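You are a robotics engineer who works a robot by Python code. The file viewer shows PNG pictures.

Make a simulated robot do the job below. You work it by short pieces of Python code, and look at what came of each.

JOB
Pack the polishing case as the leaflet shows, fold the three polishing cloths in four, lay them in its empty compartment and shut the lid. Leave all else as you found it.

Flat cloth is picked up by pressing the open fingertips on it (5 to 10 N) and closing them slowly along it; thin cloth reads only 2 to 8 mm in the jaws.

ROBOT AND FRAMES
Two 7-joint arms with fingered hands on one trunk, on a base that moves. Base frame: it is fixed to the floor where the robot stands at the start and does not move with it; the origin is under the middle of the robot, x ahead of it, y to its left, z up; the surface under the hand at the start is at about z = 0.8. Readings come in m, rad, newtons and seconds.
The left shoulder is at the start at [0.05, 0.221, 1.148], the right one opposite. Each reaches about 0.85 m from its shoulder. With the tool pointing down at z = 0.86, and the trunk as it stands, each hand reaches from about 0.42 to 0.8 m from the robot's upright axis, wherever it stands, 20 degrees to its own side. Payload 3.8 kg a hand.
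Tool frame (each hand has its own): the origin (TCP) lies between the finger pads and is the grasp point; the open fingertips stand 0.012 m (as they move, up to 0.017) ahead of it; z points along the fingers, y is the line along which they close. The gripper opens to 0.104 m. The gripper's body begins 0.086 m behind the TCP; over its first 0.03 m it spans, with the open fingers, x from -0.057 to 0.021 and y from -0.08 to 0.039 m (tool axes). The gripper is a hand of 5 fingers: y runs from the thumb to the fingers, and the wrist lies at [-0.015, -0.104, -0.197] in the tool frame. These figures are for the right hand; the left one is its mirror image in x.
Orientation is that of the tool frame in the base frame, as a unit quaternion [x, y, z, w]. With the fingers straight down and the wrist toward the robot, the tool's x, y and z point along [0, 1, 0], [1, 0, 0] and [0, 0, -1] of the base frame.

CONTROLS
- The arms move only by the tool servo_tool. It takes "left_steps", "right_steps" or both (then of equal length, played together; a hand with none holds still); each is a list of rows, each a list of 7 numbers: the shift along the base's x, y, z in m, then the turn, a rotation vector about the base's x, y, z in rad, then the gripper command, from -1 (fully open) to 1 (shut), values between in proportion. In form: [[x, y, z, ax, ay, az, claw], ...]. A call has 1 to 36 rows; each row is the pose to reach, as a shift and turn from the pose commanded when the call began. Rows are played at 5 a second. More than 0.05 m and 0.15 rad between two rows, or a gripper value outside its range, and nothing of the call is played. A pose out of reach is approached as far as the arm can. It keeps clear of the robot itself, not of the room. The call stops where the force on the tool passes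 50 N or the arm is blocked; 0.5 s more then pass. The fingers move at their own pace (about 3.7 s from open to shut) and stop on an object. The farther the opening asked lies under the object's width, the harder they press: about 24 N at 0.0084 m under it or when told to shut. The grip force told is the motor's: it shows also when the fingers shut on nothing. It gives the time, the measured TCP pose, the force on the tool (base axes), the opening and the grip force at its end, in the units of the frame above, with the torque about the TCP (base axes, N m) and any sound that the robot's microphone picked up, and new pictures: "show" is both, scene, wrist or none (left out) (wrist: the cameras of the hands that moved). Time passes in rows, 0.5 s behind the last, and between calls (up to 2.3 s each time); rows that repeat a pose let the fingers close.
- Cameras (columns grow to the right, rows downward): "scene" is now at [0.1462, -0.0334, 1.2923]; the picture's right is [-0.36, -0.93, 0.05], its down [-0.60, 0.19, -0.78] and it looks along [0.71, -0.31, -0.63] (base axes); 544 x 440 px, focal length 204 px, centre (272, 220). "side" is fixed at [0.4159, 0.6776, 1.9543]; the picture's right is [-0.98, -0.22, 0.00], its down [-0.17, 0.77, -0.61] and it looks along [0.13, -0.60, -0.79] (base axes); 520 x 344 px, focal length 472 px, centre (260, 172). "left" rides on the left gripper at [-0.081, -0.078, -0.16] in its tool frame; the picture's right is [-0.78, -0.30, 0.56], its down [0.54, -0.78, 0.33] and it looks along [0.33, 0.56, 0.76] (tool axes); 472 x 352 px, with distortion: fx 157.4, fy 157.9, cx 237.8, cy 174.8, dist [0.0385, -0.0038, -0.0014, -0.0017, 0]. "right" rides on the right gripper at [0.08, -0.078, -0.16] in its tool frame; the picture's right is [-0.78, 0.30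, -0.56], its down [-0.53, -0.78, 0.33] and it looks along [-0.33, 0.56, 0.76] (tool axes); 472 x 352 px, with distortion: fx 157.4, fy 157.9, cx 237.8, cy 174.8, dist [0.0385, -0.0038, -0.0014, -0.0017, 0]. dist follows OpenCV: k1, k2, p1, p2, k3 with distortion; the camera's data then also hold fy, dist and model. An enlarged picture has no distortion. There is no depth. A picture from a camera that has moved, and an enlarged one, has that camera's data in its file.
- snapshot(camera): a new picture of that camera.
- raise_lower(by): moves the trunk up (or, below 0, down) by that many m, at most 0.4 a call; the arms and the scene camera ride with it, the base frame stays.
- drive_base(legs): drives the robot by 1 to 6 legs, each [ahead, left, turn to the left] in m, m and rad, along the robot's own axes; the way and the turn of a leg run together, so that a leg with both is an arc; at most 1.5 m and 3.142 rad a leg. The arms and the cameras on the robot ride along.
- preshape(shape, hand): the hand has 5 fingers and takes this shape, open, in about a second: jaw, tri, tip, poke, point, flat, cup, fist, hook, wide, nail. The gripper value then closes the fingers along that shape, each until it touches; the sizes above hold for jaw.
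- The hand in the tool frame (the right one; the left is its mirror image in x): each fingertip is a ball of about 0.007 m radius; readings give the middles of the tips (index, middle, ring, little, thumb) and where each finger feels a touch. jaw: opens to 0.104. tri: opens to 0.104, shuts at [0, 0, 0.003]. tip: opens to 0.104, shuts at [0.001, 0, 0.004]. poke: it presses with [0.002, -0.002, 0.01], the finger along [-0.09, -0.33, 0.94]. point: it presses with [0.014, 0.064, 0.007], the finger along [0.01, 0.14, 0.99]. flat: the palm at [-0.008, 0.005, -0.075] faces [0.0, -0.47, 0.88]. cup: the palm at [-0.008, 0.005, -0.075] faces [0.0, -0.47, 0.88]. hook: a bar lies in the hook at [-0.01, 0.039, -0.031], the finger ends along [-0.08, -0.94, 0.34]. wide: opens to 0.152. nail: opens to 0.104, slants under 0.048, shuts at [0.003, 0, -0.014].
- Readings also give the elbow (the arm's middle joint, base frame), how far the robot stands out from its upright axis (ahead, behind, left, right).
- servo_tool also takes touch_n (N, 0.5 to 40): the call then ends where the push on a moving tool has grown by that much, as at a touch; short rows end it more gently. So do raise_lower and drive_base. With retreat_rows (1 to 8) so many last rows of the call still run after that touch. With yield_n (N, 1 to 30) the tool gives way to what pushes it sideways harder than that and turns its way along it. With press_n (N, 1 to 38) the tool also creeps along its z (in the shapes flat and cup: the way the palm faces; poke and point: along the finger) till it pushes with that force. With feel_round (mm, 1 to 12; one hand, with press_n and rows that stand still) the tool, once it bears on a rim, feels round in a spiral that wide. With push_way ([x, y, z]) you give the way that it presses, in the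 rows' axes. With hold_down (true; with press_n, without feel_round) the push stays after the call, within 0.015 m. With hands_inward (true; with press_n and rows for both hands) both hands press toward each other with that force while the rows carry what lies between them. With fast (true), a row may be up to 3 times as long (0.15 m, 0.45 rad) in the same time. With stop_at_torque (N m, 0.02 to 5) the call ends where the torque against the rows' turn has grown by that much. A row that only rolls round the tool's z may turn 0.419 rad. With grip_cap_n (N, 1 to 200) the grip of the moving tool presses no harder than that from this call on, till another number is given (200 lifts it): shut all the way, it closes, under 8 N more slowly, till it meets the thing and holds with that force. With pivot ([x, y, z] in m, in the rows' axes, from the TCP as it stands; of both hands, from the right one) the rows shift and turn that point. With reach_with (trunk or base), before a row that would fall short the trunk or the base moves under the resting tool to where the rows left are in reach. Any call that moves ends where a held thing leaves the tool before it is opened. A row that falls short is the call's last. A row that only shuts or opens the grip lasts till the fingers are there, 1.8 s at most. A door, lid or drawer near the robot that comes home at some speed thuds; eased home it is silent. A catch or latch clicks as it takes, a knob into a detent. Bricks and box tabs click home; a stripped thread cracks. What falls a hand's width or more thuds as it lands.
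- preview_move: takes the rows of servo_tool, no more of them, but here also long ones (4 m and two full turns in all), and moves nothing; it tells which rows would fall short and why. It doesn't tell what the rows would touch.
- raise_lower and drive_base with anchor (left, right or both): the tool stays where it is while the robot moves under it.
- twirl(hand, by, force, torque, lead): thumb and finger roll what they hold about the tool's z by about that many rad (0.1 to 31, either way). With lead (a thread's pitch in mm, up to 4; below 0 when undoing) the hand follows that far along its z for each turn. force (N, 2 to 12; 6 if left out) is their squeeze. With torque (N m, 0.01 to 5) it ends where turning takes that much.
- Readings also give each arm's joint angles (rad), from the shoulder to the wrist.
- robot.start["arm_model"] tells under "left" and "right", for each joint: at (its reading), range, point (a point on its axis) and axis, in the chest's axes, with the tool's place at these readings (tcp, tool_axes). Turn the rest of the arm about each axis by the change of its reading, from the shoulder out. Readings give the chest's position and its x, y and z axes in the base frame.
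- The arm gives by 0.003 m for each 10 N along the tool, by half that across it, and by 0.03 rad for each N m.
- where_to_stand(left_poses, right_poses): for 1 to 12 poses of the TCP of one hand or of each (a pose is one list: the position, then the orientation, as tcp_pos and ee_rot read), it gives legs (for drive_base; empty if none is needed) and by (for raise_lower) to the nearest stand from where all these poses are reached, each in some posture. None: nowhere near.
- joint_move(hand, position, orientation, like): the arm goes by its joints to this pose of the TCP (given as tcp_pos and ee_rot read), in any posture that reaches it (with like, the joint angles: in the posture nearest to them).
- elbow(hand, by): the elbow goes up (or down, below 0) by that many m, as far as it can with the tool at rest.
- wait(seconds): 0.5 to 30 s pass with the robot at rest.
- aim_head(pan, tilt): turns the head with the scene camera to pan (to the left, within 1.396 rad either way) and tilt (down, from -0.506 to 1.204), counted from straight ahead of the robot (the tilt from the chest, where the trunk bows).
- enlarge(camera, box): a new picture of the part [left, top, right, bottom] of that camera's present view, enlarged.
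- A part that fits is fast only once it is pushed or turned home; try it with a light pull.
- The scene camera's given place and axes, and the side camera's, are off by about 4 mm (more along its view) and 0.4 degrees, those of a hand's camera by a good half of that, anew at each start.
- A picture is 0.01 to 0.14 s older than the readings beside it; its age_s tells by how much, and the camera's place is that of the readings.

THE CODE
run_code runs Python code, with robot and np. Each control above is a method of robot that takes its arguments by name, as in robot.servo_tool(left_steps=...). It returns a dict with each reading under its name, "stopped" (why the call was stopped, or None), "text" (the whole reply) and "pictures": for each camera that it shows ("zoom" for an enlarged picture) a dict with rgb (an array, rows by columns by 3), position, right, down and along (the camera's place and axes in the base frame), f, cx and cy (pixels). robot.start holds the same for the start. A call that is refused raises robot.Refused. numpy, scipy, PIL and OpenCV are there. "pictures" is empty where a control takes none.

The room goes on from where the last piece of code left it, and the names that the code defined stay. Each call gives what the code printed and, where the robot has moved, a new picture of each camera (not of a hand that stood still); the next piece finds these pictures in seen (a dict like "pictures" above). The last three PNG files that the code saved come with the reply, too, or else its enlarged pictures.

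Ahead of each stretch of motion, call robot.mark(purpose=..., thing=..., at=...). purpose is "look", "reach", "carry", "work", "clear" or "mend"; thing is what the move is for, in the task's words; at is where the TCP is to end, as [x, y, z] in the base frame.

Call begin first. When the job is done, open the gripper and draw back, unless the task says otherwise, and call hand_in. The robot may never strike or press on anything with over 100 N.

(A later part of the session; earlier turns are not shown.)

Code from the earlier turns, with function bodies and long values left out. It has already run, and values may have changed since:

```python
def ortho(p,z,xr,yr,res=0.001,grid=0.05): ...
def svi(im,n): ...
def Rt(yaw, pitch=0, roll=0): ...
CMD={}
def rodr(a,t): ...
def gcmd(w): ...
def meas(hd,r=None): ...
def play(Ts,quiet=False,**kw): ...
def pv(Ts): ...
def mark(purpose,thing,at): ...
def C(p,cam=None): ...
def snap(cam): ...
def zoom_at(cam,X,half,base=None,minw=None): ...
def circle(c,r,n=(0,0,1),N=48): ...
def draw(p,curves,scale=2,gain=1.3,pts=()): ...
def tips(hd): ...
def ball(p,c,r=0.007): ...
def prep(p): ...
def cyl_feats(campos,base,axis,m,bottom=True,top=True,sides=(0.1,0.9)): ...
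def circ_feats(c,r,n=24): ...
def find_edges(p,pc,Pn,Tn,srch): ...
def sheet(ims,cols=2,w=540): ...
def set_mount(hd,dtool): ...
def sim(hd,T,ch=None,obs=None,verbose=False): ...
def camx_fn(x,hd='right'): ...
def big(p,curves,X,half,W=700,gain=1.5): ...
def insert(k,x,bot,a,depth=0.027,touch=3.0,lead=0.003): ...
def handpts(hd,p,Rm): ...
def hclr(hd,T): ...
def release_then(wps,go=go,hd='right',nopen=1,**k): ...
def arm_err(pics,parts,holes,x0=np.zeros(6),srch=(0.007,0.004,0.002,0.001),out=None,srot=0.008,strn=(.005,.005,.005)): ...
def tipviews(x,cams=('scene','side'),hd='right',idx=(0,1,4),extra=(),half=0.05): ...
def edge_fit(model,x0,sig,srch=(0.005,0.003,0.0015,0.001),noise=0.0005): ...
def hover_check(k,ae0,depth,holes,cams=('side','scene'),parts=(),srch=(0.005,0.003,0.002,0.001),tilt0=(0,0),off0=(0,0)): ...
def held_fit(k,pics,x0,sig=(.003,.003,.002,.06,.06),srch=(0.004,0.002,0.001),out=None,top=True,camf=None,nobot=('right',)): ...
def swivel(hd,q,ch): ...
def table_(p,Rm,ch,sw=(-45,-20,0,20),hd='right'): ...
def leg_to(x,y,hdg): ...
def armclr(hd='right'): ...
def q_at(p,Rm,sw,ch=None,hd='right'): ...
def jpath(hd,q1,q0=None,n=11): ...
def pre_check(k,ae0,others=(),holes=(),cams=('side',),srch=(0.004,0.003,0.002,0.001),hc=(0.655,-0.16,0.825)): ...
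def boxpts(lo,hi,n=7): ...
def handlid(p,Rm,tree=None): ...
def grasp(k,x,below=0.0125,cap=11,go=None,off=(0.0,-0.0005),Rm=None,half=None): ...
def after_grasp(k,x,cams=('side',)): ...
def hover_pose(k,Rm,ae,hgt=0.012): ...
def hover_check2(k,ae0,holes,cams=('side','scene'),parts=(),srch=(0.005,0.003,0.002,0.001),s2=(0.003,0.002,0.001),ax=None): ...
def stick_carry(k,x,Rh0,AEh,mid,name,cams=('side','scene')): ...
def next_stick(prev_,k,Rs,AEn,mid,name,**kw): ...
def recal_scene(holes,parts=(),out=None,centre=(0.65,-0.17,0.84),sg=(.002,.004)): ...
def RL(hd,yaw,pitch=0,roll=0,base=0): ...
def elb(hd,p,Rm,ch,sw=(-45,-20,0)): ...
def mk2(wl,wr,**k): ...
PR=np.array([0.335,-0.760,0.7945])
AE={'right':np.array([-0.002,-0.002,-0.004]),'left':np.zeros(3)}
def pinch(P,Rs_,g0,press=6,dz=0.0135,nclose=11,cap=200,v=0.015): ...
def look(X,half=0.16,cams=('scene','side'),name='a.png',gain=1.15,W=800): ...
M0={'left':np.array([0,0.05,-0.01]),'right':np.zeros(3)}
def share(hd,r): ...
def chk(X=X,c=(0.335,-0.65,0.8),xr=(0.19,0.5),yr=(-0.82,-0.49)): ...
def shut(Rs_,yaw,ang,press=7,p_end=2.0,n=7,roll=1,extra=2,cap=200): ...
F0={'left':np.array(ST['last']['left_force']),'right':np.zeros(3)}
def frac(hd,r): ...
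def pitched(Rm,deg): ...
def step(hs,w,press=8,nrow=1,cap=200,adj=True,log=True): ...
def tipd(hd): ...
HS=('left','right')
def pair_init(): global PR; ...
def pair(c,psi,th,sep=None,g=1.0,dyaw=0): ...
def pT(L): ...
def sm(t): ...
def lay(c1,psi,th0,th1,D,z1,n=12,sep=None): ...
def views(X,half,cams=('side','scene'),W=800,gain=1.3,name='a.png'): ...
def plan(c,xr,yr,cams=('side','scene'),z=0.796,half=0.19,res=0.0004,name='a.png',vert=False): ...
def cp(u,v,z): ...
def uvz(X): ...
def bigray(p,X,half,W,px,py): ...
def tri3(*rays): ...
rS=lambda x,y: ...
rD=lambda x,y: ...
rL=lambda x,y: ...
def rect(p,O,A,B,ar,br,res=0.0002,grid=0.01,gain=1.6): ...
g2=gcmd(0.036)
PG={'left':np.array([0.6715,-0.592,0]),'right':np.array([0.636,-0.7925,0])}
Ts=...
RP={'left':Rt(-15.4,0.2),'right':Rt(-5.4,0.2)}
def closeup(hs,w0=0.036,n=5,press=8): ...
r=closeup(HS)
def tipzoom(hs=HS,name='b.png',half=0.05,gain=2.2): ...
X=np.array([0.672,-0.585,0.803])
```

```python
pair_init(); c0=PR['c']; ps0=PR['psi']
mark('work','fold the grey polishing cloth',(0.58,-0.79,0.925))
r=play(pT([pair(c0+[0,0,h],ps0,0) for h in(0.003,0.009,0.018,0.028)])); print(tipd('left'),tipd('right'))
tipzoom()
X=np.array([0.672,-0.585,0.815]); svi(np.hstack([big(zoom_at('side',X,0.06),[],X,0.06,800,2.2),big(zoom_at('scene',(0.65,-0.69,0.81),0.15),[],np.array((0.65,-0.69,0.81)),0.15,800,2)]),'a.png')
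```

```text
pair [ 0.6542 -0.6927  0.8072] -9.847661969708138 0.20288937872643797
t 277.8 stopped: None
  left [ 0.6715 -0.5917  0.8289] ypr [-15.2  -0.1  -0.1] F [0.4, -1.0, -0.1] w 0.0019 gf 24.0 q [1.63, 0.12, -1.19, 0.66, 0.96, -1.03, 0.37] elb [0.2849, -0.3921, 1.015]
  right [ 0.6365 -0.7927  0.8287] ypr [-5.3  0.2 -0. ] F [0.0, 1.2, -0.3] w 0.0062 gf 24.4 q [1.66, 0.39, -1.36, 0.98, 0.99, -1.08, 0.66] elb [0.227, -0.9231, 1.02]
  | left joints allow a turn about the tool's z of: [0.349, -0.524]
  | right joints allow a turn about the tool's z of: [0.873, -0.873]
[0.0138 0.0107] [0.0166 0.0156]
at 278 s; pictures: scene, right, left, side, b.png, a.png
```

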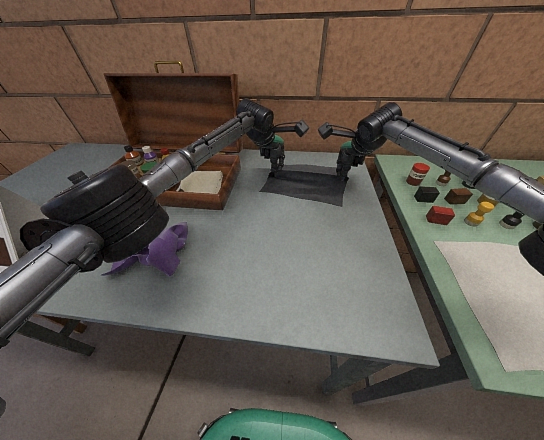

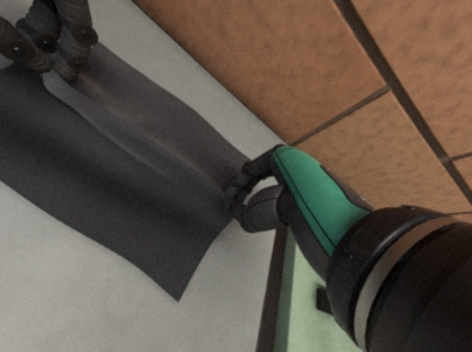

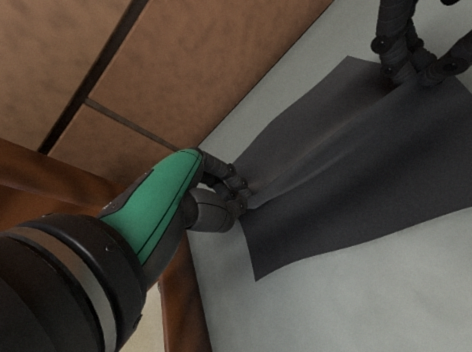

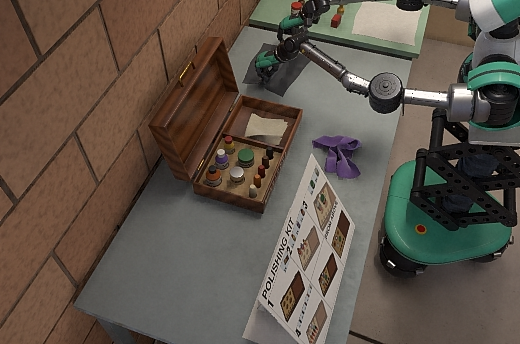

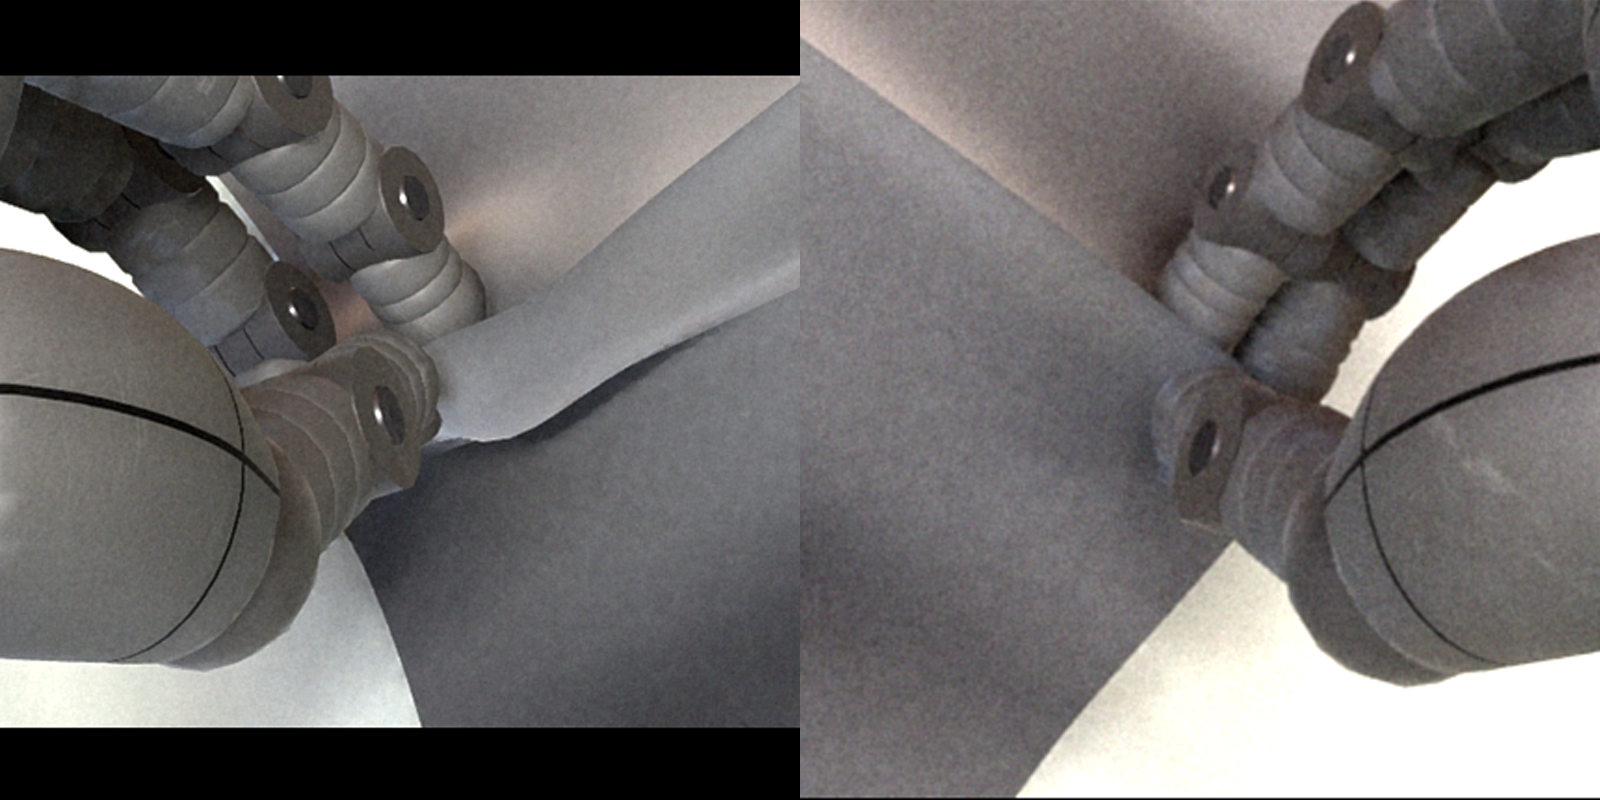

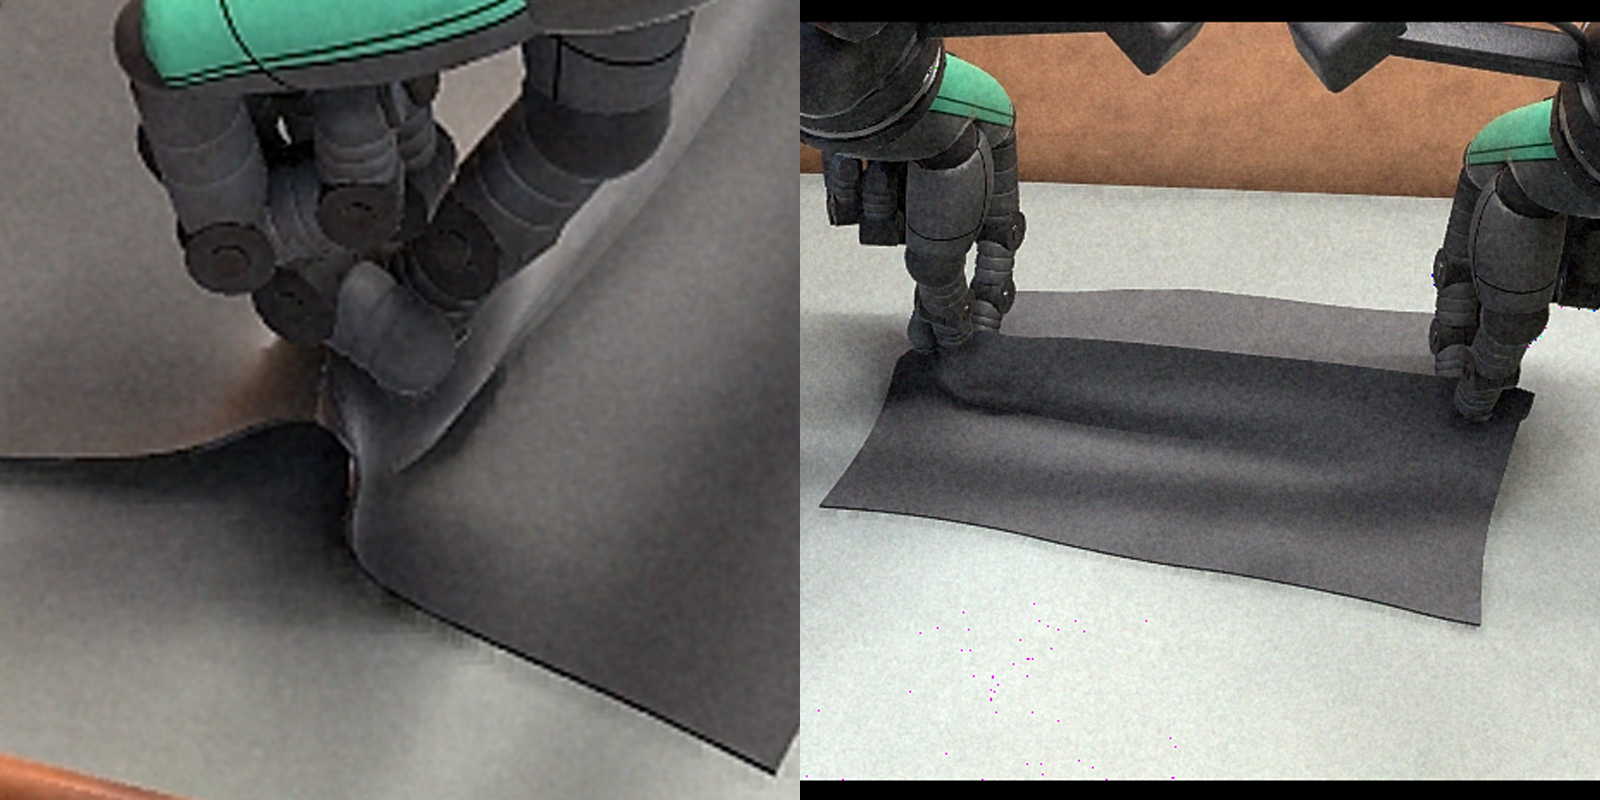

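```python
n=8; cs=c0+[0,0,0.028]; c1=np.array([0.618,-0.686,0.928]); SEP=0.200
L1=[pair(cs+np.array([(c1[0]-cs[0])*t**3,(c1[1]-cs[1])*t**3,(c1[2]-cs[2])*(0.6*t+0.4*sm(t))]),ps0,14*t**2,SEP) for t in np.arange(1,n+1)/n]
r=play(pT(L1)); print(tipd('left'),tipd('right'),armclr('right'),armclr('left'))
views((0.62,-0.66,0.865),0.15,gain=1.8); views((0.62,-0.686,0.88),0.12,('left','right'),name='b.png',gain=2)
```

```text
t 280.2 stopped: None
  left [ 0.6348 -0.5876  0.927 ] ypr [-15.7 -14.5   1.3] F [0.6, -0.4, -0.2] w 0.0019 gf 24.1 q [1.65, 0.44, -1.2, 1.34, 0.76, -1.11, 0.71] elb [0.2759, -0.2981, 1.0201]
  right [ 0.6014 -0.7845  0.928 ] ypr [ -5.2 -14.4  -1.2] F [0.4, 0.1, 0.0] w 0.0062 gf 24.4 q [1.74, 0.63, -1.36, 1.5, 0.78, -1.17, 0.95] elb [0.1959, -0.9851, 1.0442]
  | left joints allow a turn about the tool's z of: [1.222, -1.396]
  | right joints allow a turn about the tool's z of: [1.571, -1.571]
[0.0143 0.0104] [0.0171 0.0162] swivel -9 leaf 0.585 lid 0.330 swivel -19 leaf 0.190 lid 0.133
at 282 s; pictures: scene, right, left, side, a.png, b.png
```

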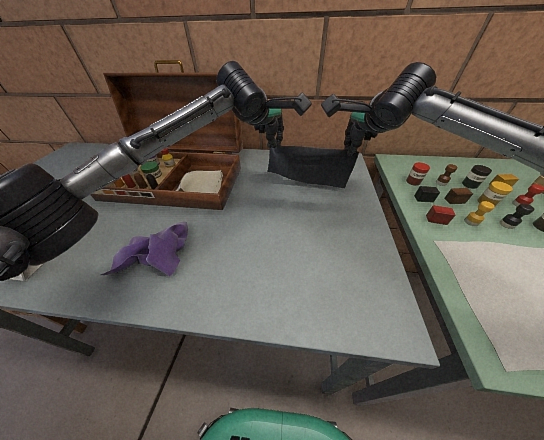

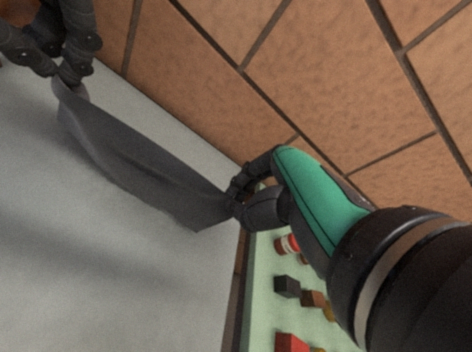

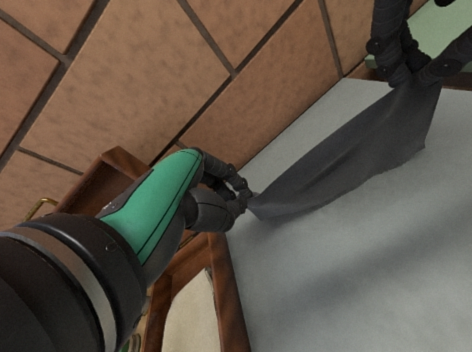

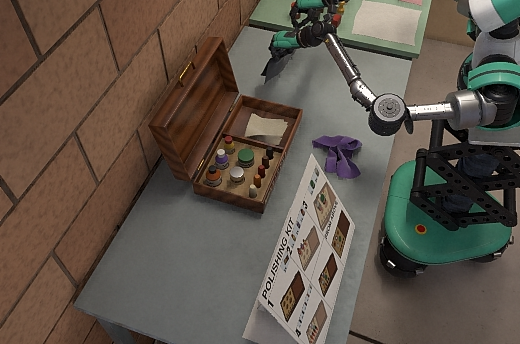

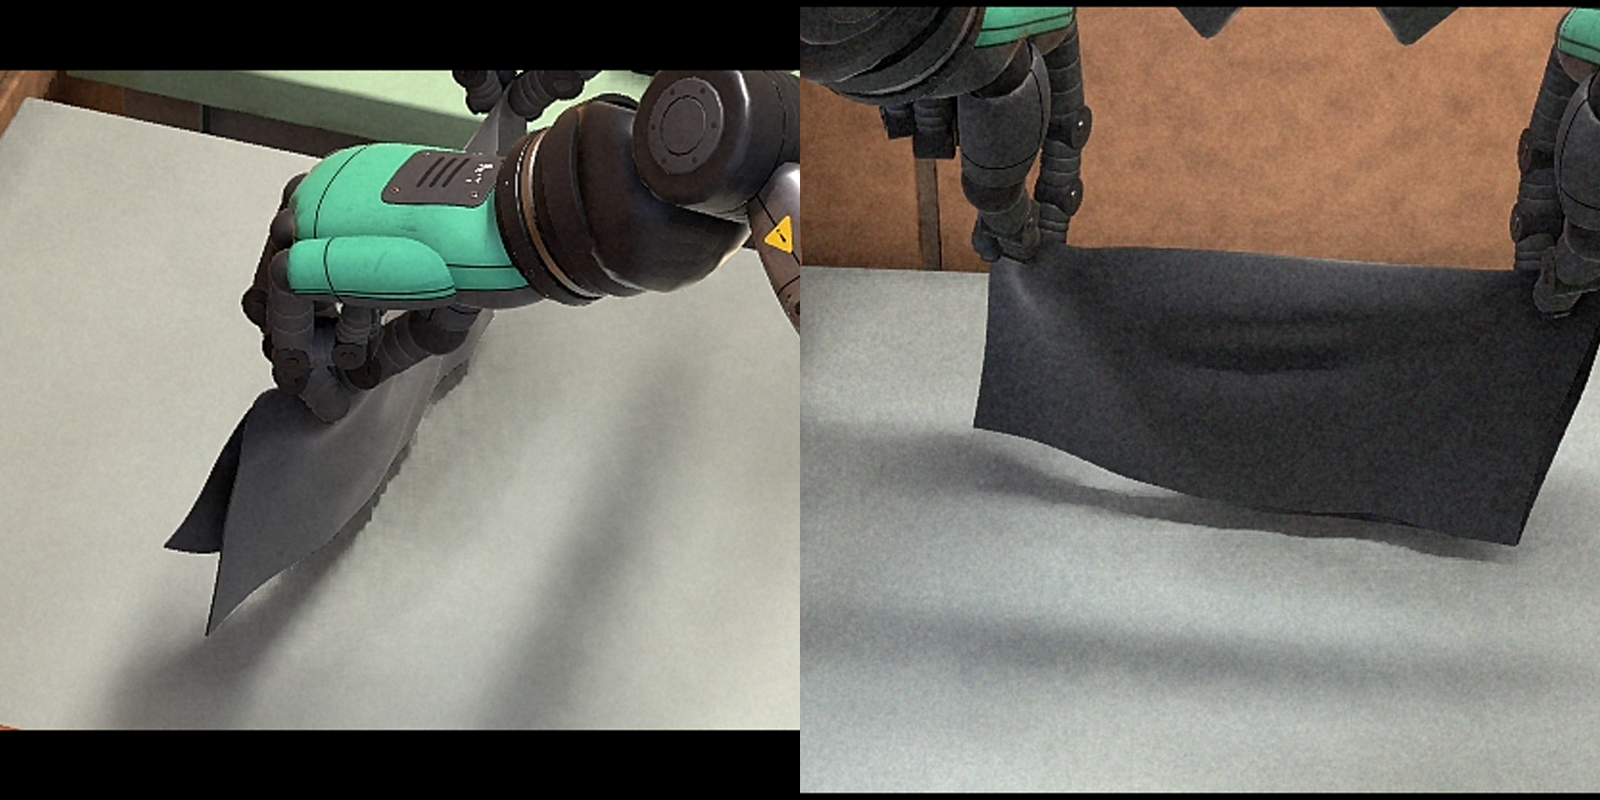

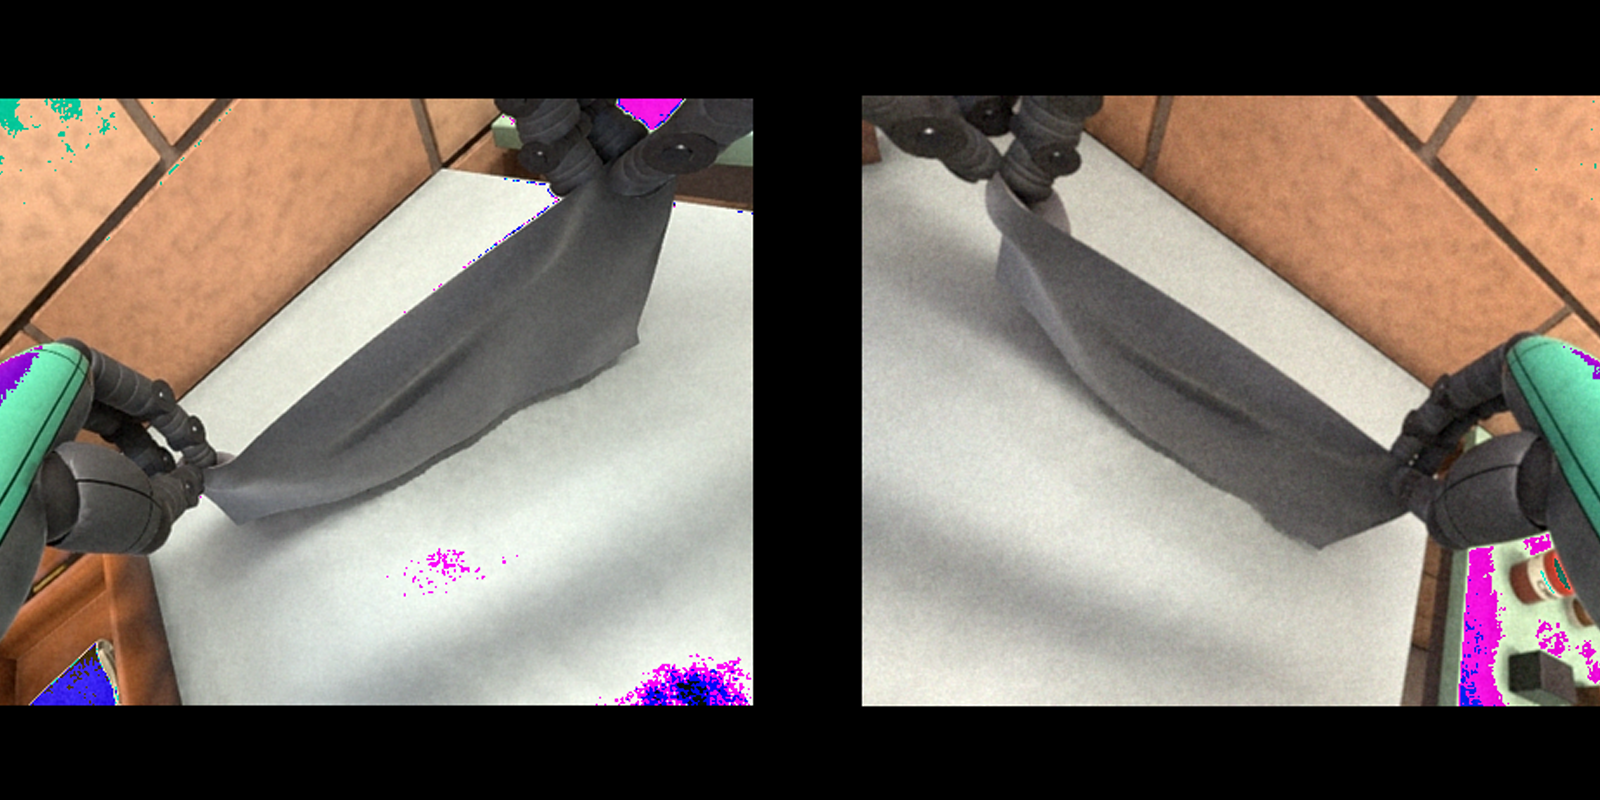

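```python
L2=lay(c1,ps0,14,33,-0.130,0.820,n=13,sep=0.2005)
print(pv(pT(L2)))
mark('work','fold the grey polishing cloth',L2[-1]['right'][0])
r=play(pT(L2)); print(tipd('left'),tipd('right'),armclr('right'),armclr('left'))
print(tips('left')[[0,1,4]],tips('right')[[0,1,4]])
views((0.54,-0.66,0.81),0.16,gain=1.8); views((0.53,-0.67,0.81),0.11,('left','right'),name='b.png',gain=1.9)
```

```text
every row is in reach
t 285.3 stopped: None
  left [ 0.5067 -0.5654  0.8197] ypr [-16.7 -33.7   3.3] F [0.7, -0.3, -0.9] w 0.0019 gf 24.3 q [1.21, 0.81, -1.32, 2.05, -0.07, -1.07, 1.32] elb [0.197, -0.2001, 0.9368]
  right [ 0.4729 -0.7622  0.8203] ypr [ -4.5 -33.3  -2.7] F [0.5, 0.8, 0.3] w 0.0059 gf 23.8 q [1.42, 0.9, -1.56, 2.14, -0.05, -1.27, 1.55] elb [0.1269, -1.0409, 0.9793]
  | left joints allow a turn about the tool's z of: [1.047, -2.094]
  | right joints allow a turn about the tool's z of: [1.047, -1.222]
[0.0143 0.0104] [0.0176 0.0175] swivel -6 leaf 0.566 lid 0.391 swivel -17 leaf 0.138 lid 0.240
[[ 0.5142 -0.5788  0.8217]
 [ 0.5069 -0.5559  0.8206]
 [ 0.5075 -0.5662  0.8221]] [[ 0.4852 -0.7553  0.8221]
 [ 0.4817 -0.7708  0.8239]
 [ 0.4694 -0.7608  0.8167]]
at 285 s; pictures: scene, right, left, side, a.png, b.png
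```

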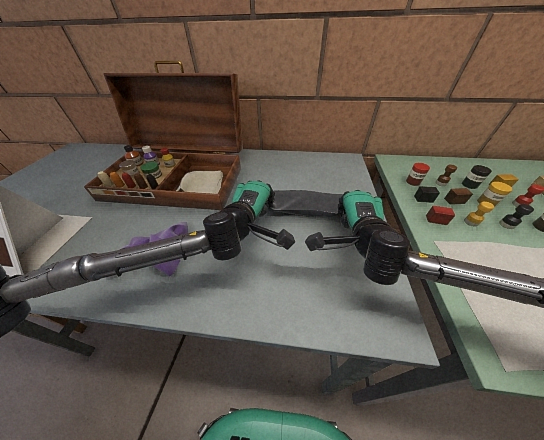

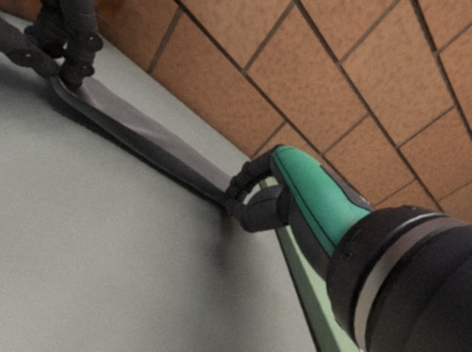

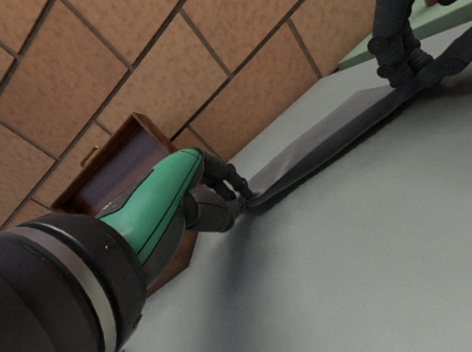

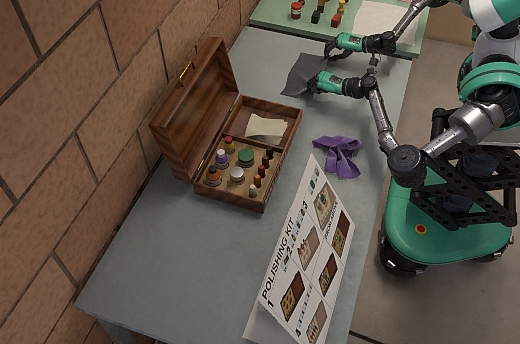

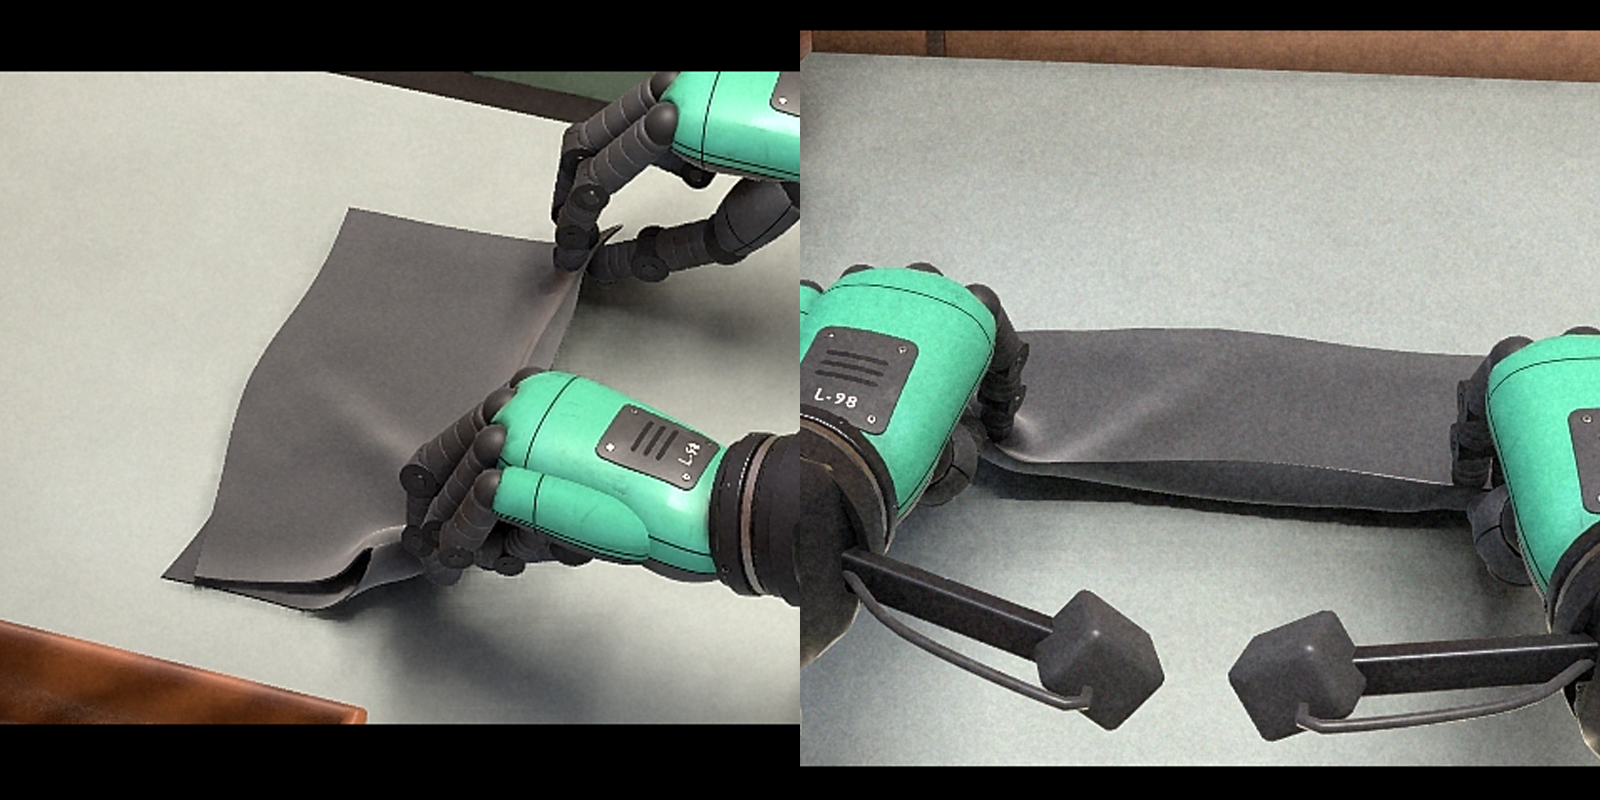

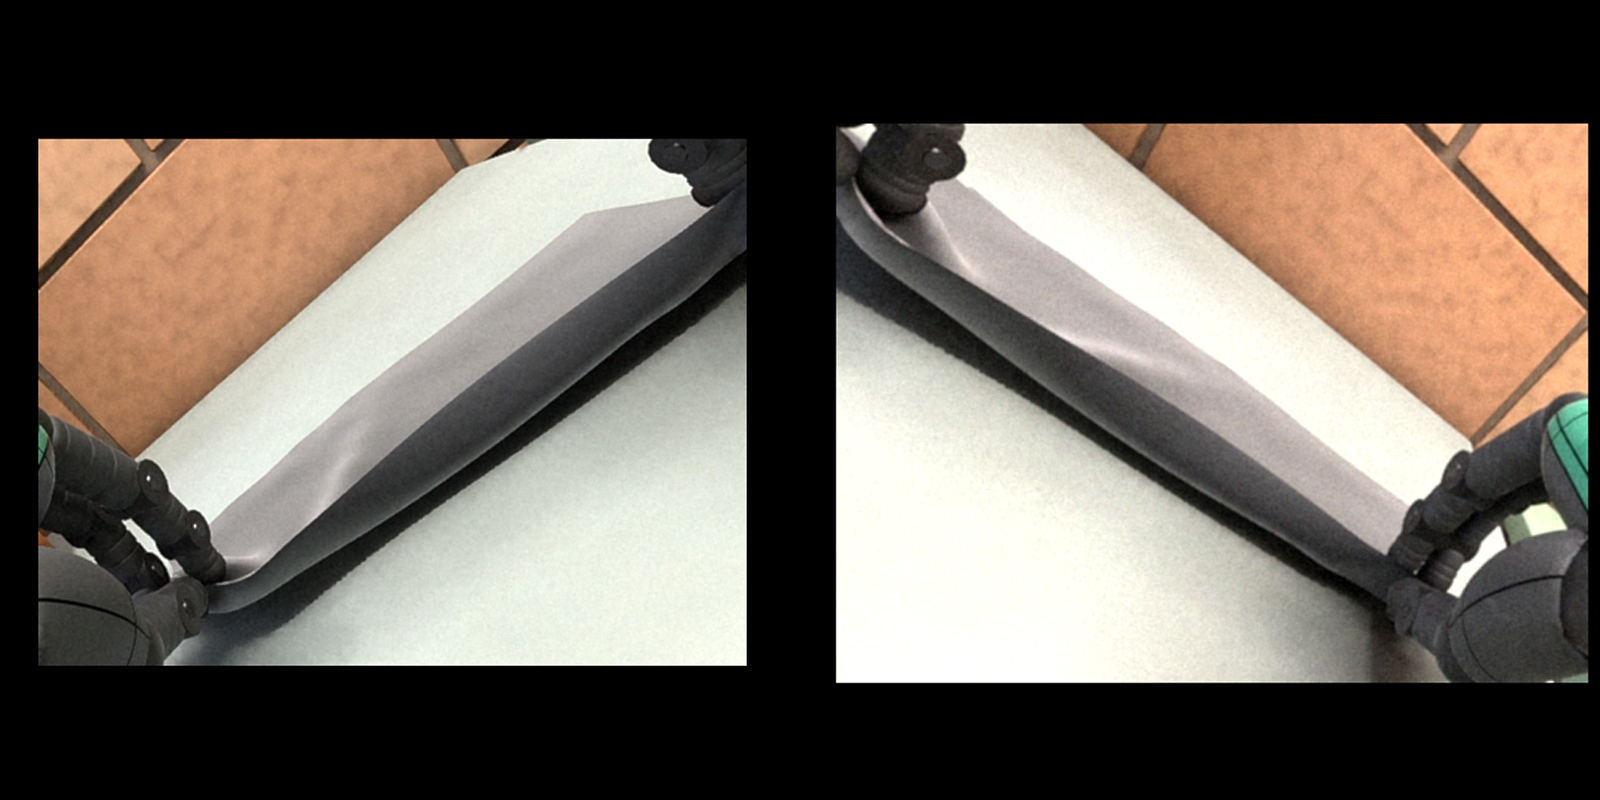

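```python
f=-np.array([np.cos(np.radians(ps0)),np.sin(np.radians(ps0)),0]); g1=gcmd(0.02)
Ts={}
for hd in HS:
    p,Rm,_=CMD[hd]; Ts[hd]=[(p,Rm,g1)]*2+[(p+f*d+[0,0,h],pitched(Rm,-a_),g1) for d,h,a_ in((0.008,-0.001,2),(0.018,-0.001,5),(0.028,0.003,8),(0.034,0.015,11),(0.034,0.033,15),(0.028,0.052,19))]
print(pv(Ts)); mark('clear','grey polishing cloth',Ts['right'][-1][0])
r=play(Ts)
views((0.54,-0.66,0.81),0.16,gain=1.8)
plan((0.54,-0.68,0.8),(0.43,0.67),(-0.84,-0.52),name='b.png')
```

```text
every row is in reach
t 288.0 stopped: None
  left [ 0.4789 -0.5607  0.8714] ypr [-15.4 -14.6   2.6] F [0.7, -0.3, -0.1] w 0.0205 gf 0.2 q [1.42, 0.77, -1.21, 2.07, 0.56, -1.33, 1.05] elb [0.225, -0.2099, 0.9789]
  right [ 0.4453 -0.7578  0.8715] ypr [ -5.5 -14.4  -2.5] F [0.1, 0.6, -0.1] w 0.0203 gf 0.1 q [1.57, 0.88, -1.38, 2.16, 0.57, -1.42, 1.29] elb [0.1401, -1.0391, 1.014]
  | left joints allow a turn about the tool's z of: [3.84, -1.92]
  | right joints allow a turn about the tool's z of: [1.745, -4.014]
at 288 s; pictures: scene, right, left, side, a.png, b.png
```

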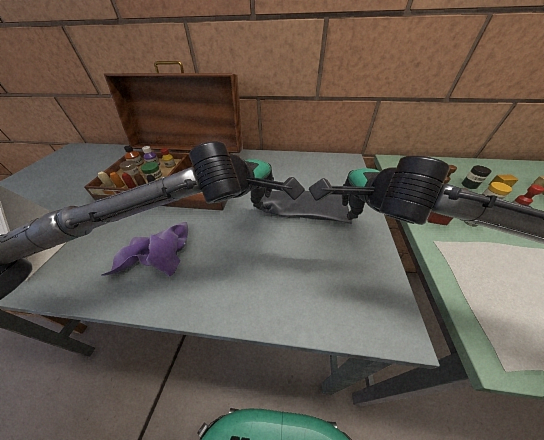

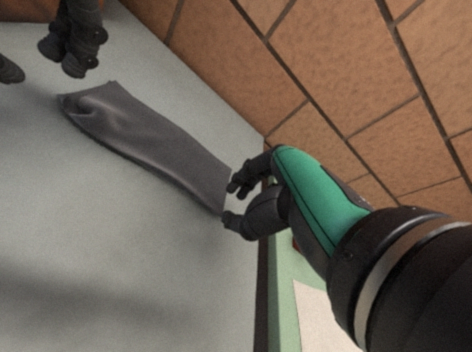

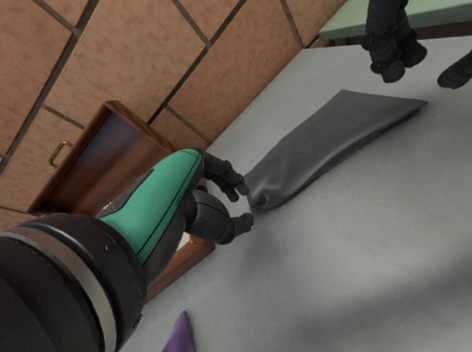

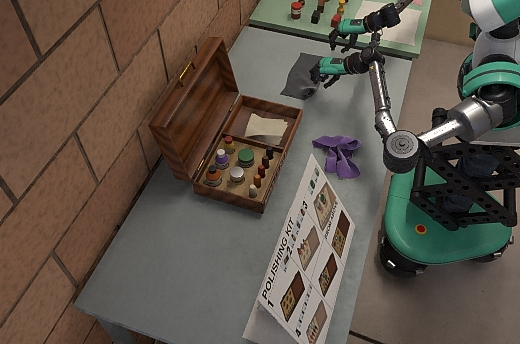

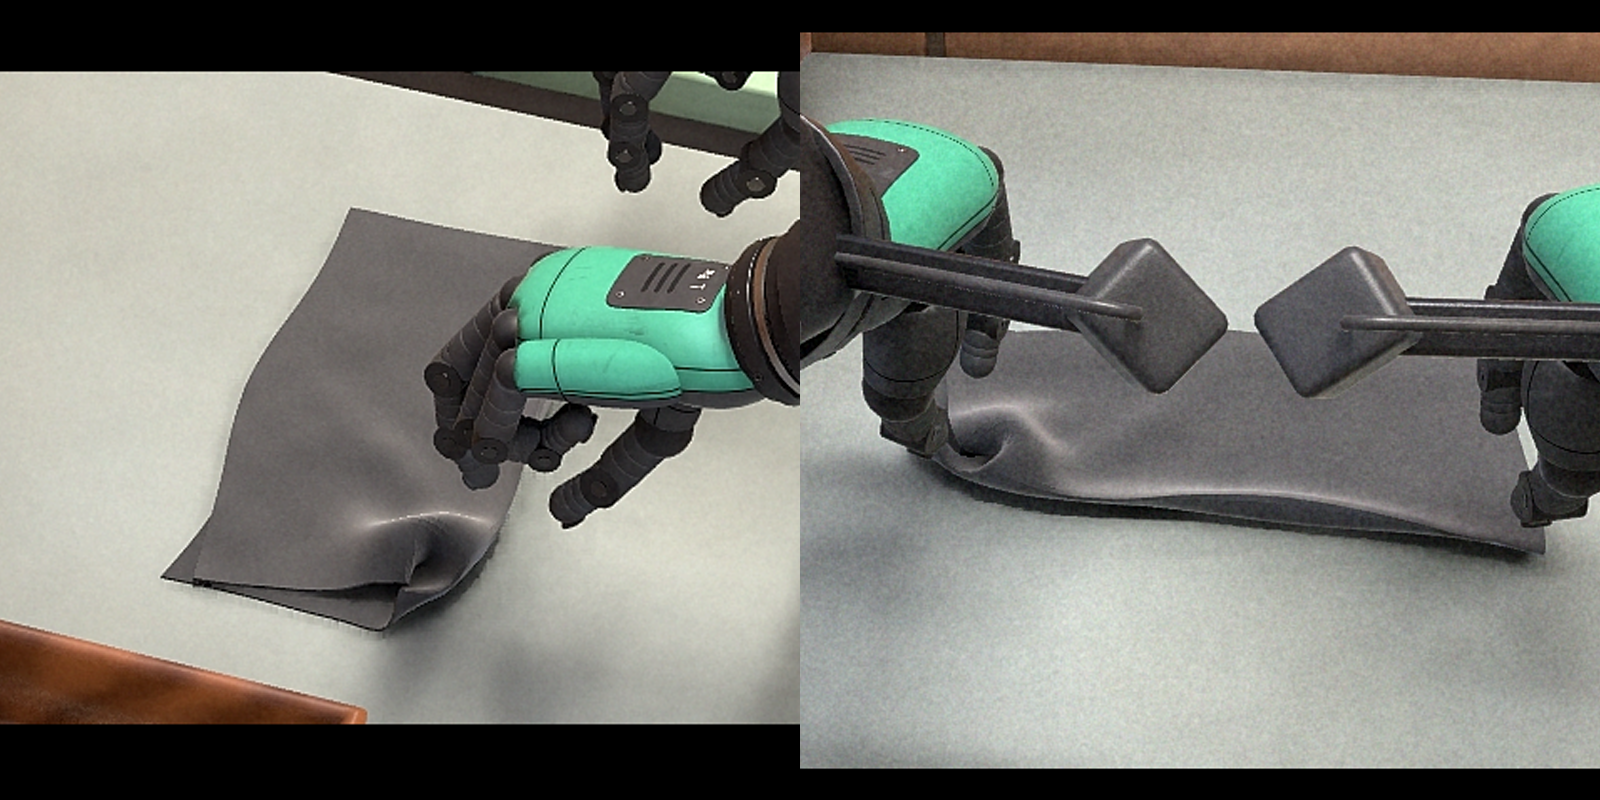

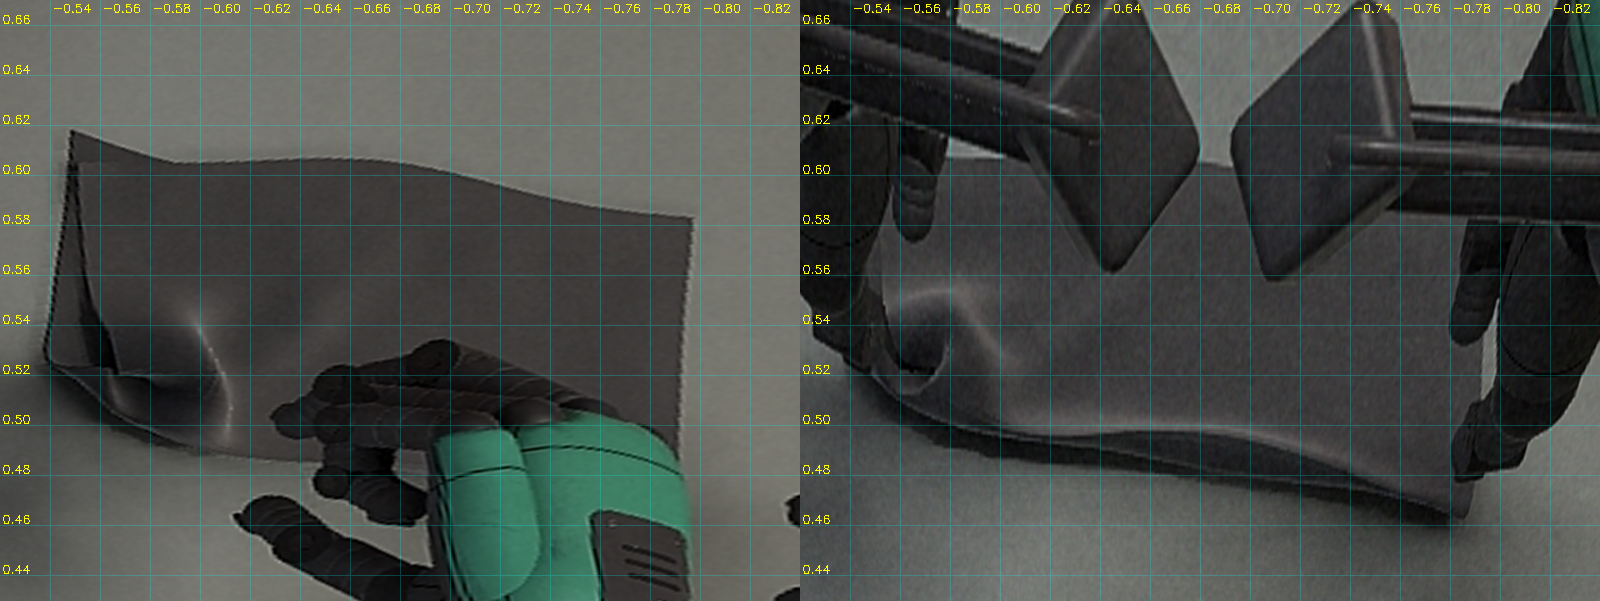

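```python
X=np.array([0.515,-0.565,0.805])
views(X,0.05,('side','scene'),gain=2.4); views(X,0.05,('left','right'),name='b.png',gain=2.4)
```

```text
at 288 s; pictures: a.png, b.png
```

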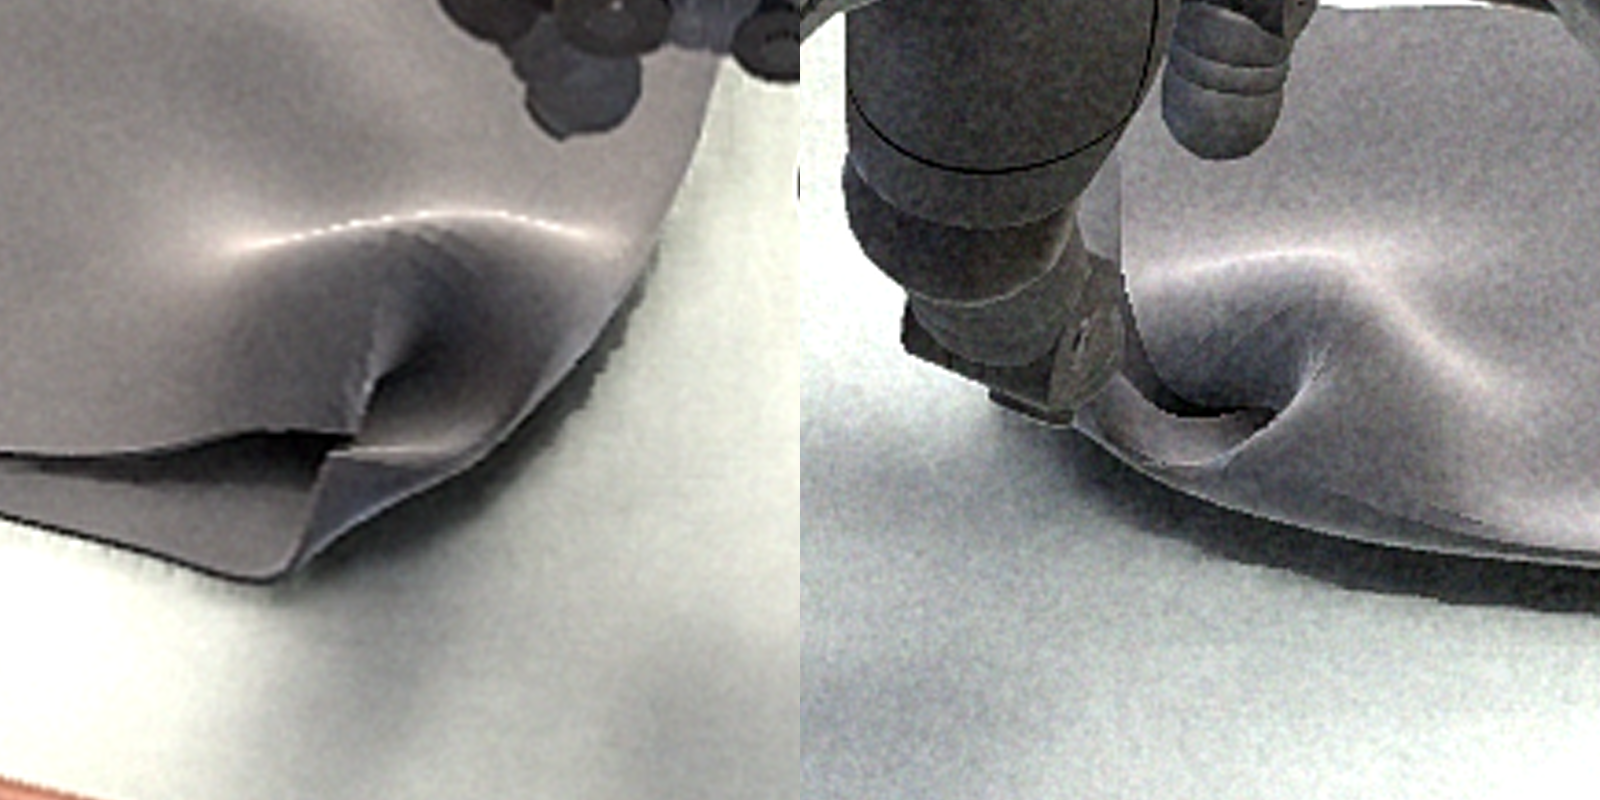

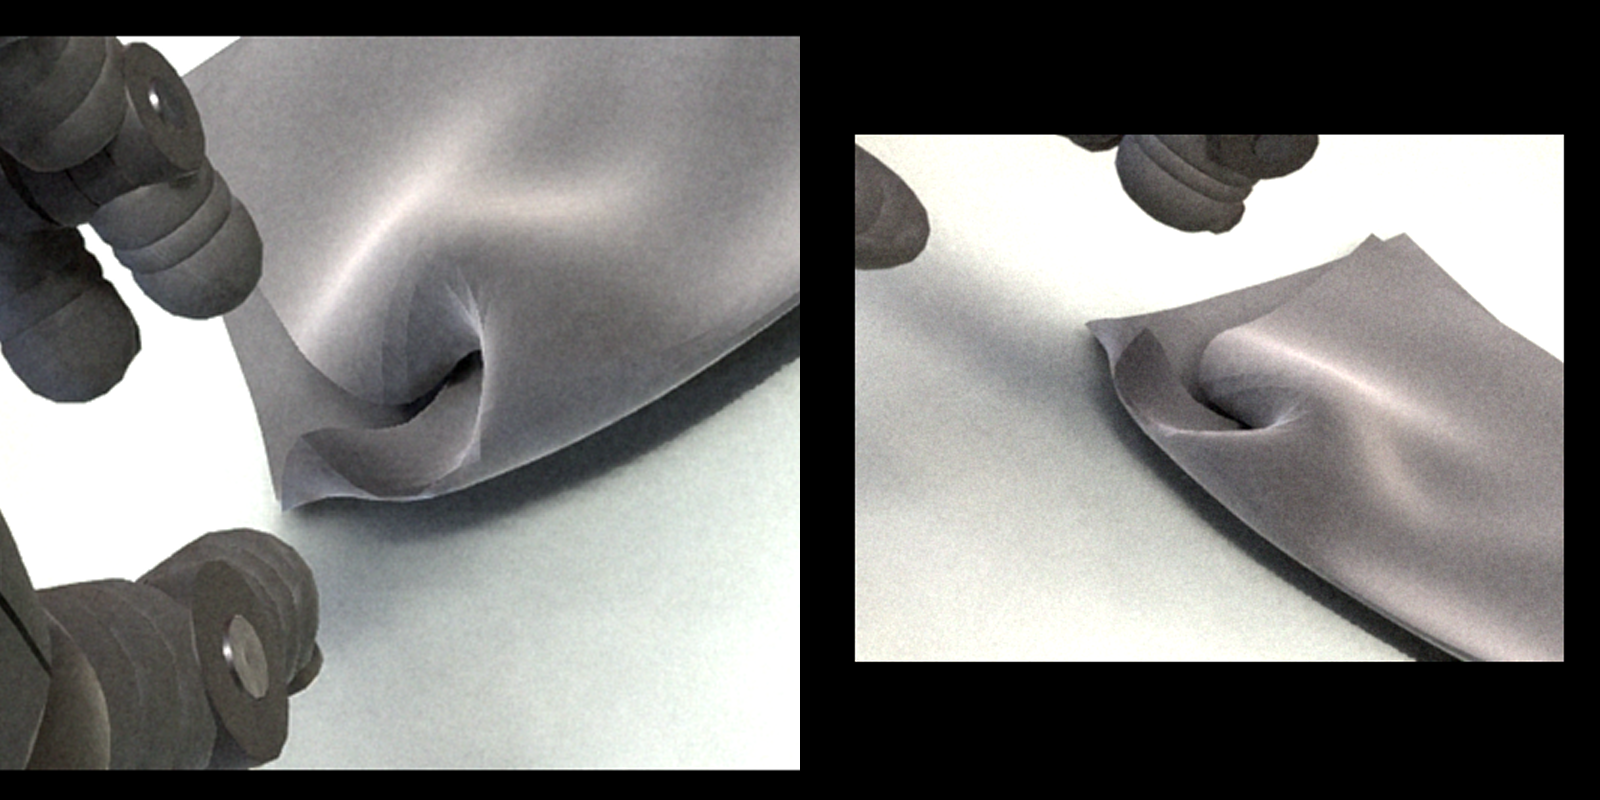

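```python
g2=gcmd(0.036); PG['left']=np.array([0.5415,-0.6645,0]); RP['left']=Rt(-96,0.3)
Ts=mk2([(np.array([0.52,-0.61,0.875]),Rt(-55,5),g2),(PG['left']+[0,0,0.83],RP['left'],g2)],[(np.array([0.425,-0.81,0.895]),Rt(-3,10),g2),(np.array([0.42,-0.82,0.90]),Rt(-3,10),g2)])
print(len(Ts['left']),pv(Ts),hclr('left',Ts['left']))
mark('reach','grey polishing cloth',Ts['left'][-1][0])
r=play(Ts); print(armclr('right'),armclr('left'))
hd='left'; M0[hd]=np.array(r[hd+'_moment']); F0[hd]=np.array(r[hd+'_force']); print(M0[hd],F0[hd],tips(hd)[[0,1,4]]+AE[hd])
svi(tipviews(AE['left'],hd='left'),'a.png')
svi(np.clip(np.hstack([ortho(C(zoom_at(cam,(0.54,-0.67,0.8),0.17)),0.796,(0.43,0.67),(-0.84,-0.52),0.0004,0.02) for cam in('side','scene')])*1.6,0,255).astype(np.uint8),'b.png')
```

```text
15 every row is in reach {'leaf': 0.365, 'lid': 0.174}
t 292.1 stopped: None
  left [ 0.5417 -0.6649  0.8296] ypr [-96.1  -0.5  -0.4] F [0.5, -0.2, 0.1] w 0.0354 gf 0.1 q [1.6, 0.09, -1.12, 0.68, 1.68, -1.36, -1.11] elb [0.2829, -0.398, 1.0101]
  right [ 0.4201 -0.8201  0.8999] ypr [ -3.3 -10.   -0.1] F [0.1, 0.5, 0.1] w 0.0343 gf 0.0 q [1.61, 1.15, -1.29, 2.24, 0.84, -1.28, 1.1] elb [0.077, -1.0819, 1.0369]
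  | left joints allow a turn about the tool's z of: [0.0, -2.793]
  | right joints allow a turn about the tool's z of: [1.92, -3.84]
swivel -6 leaf 0.637 lid 0.463 swivel -27 leaf 0.277 lid 0.172
[ 0.04  0.07 -0.04] [ 0.5 -0.2  0.1] [[ 0.5292 -0.6875  0.8223]
 [ 0.5462 -0.6898  0.8228]
 [ 0.544  -0.6373  0.8229]]
at 292 s; pictures: scene, right, left, side, a.png, b.png
```

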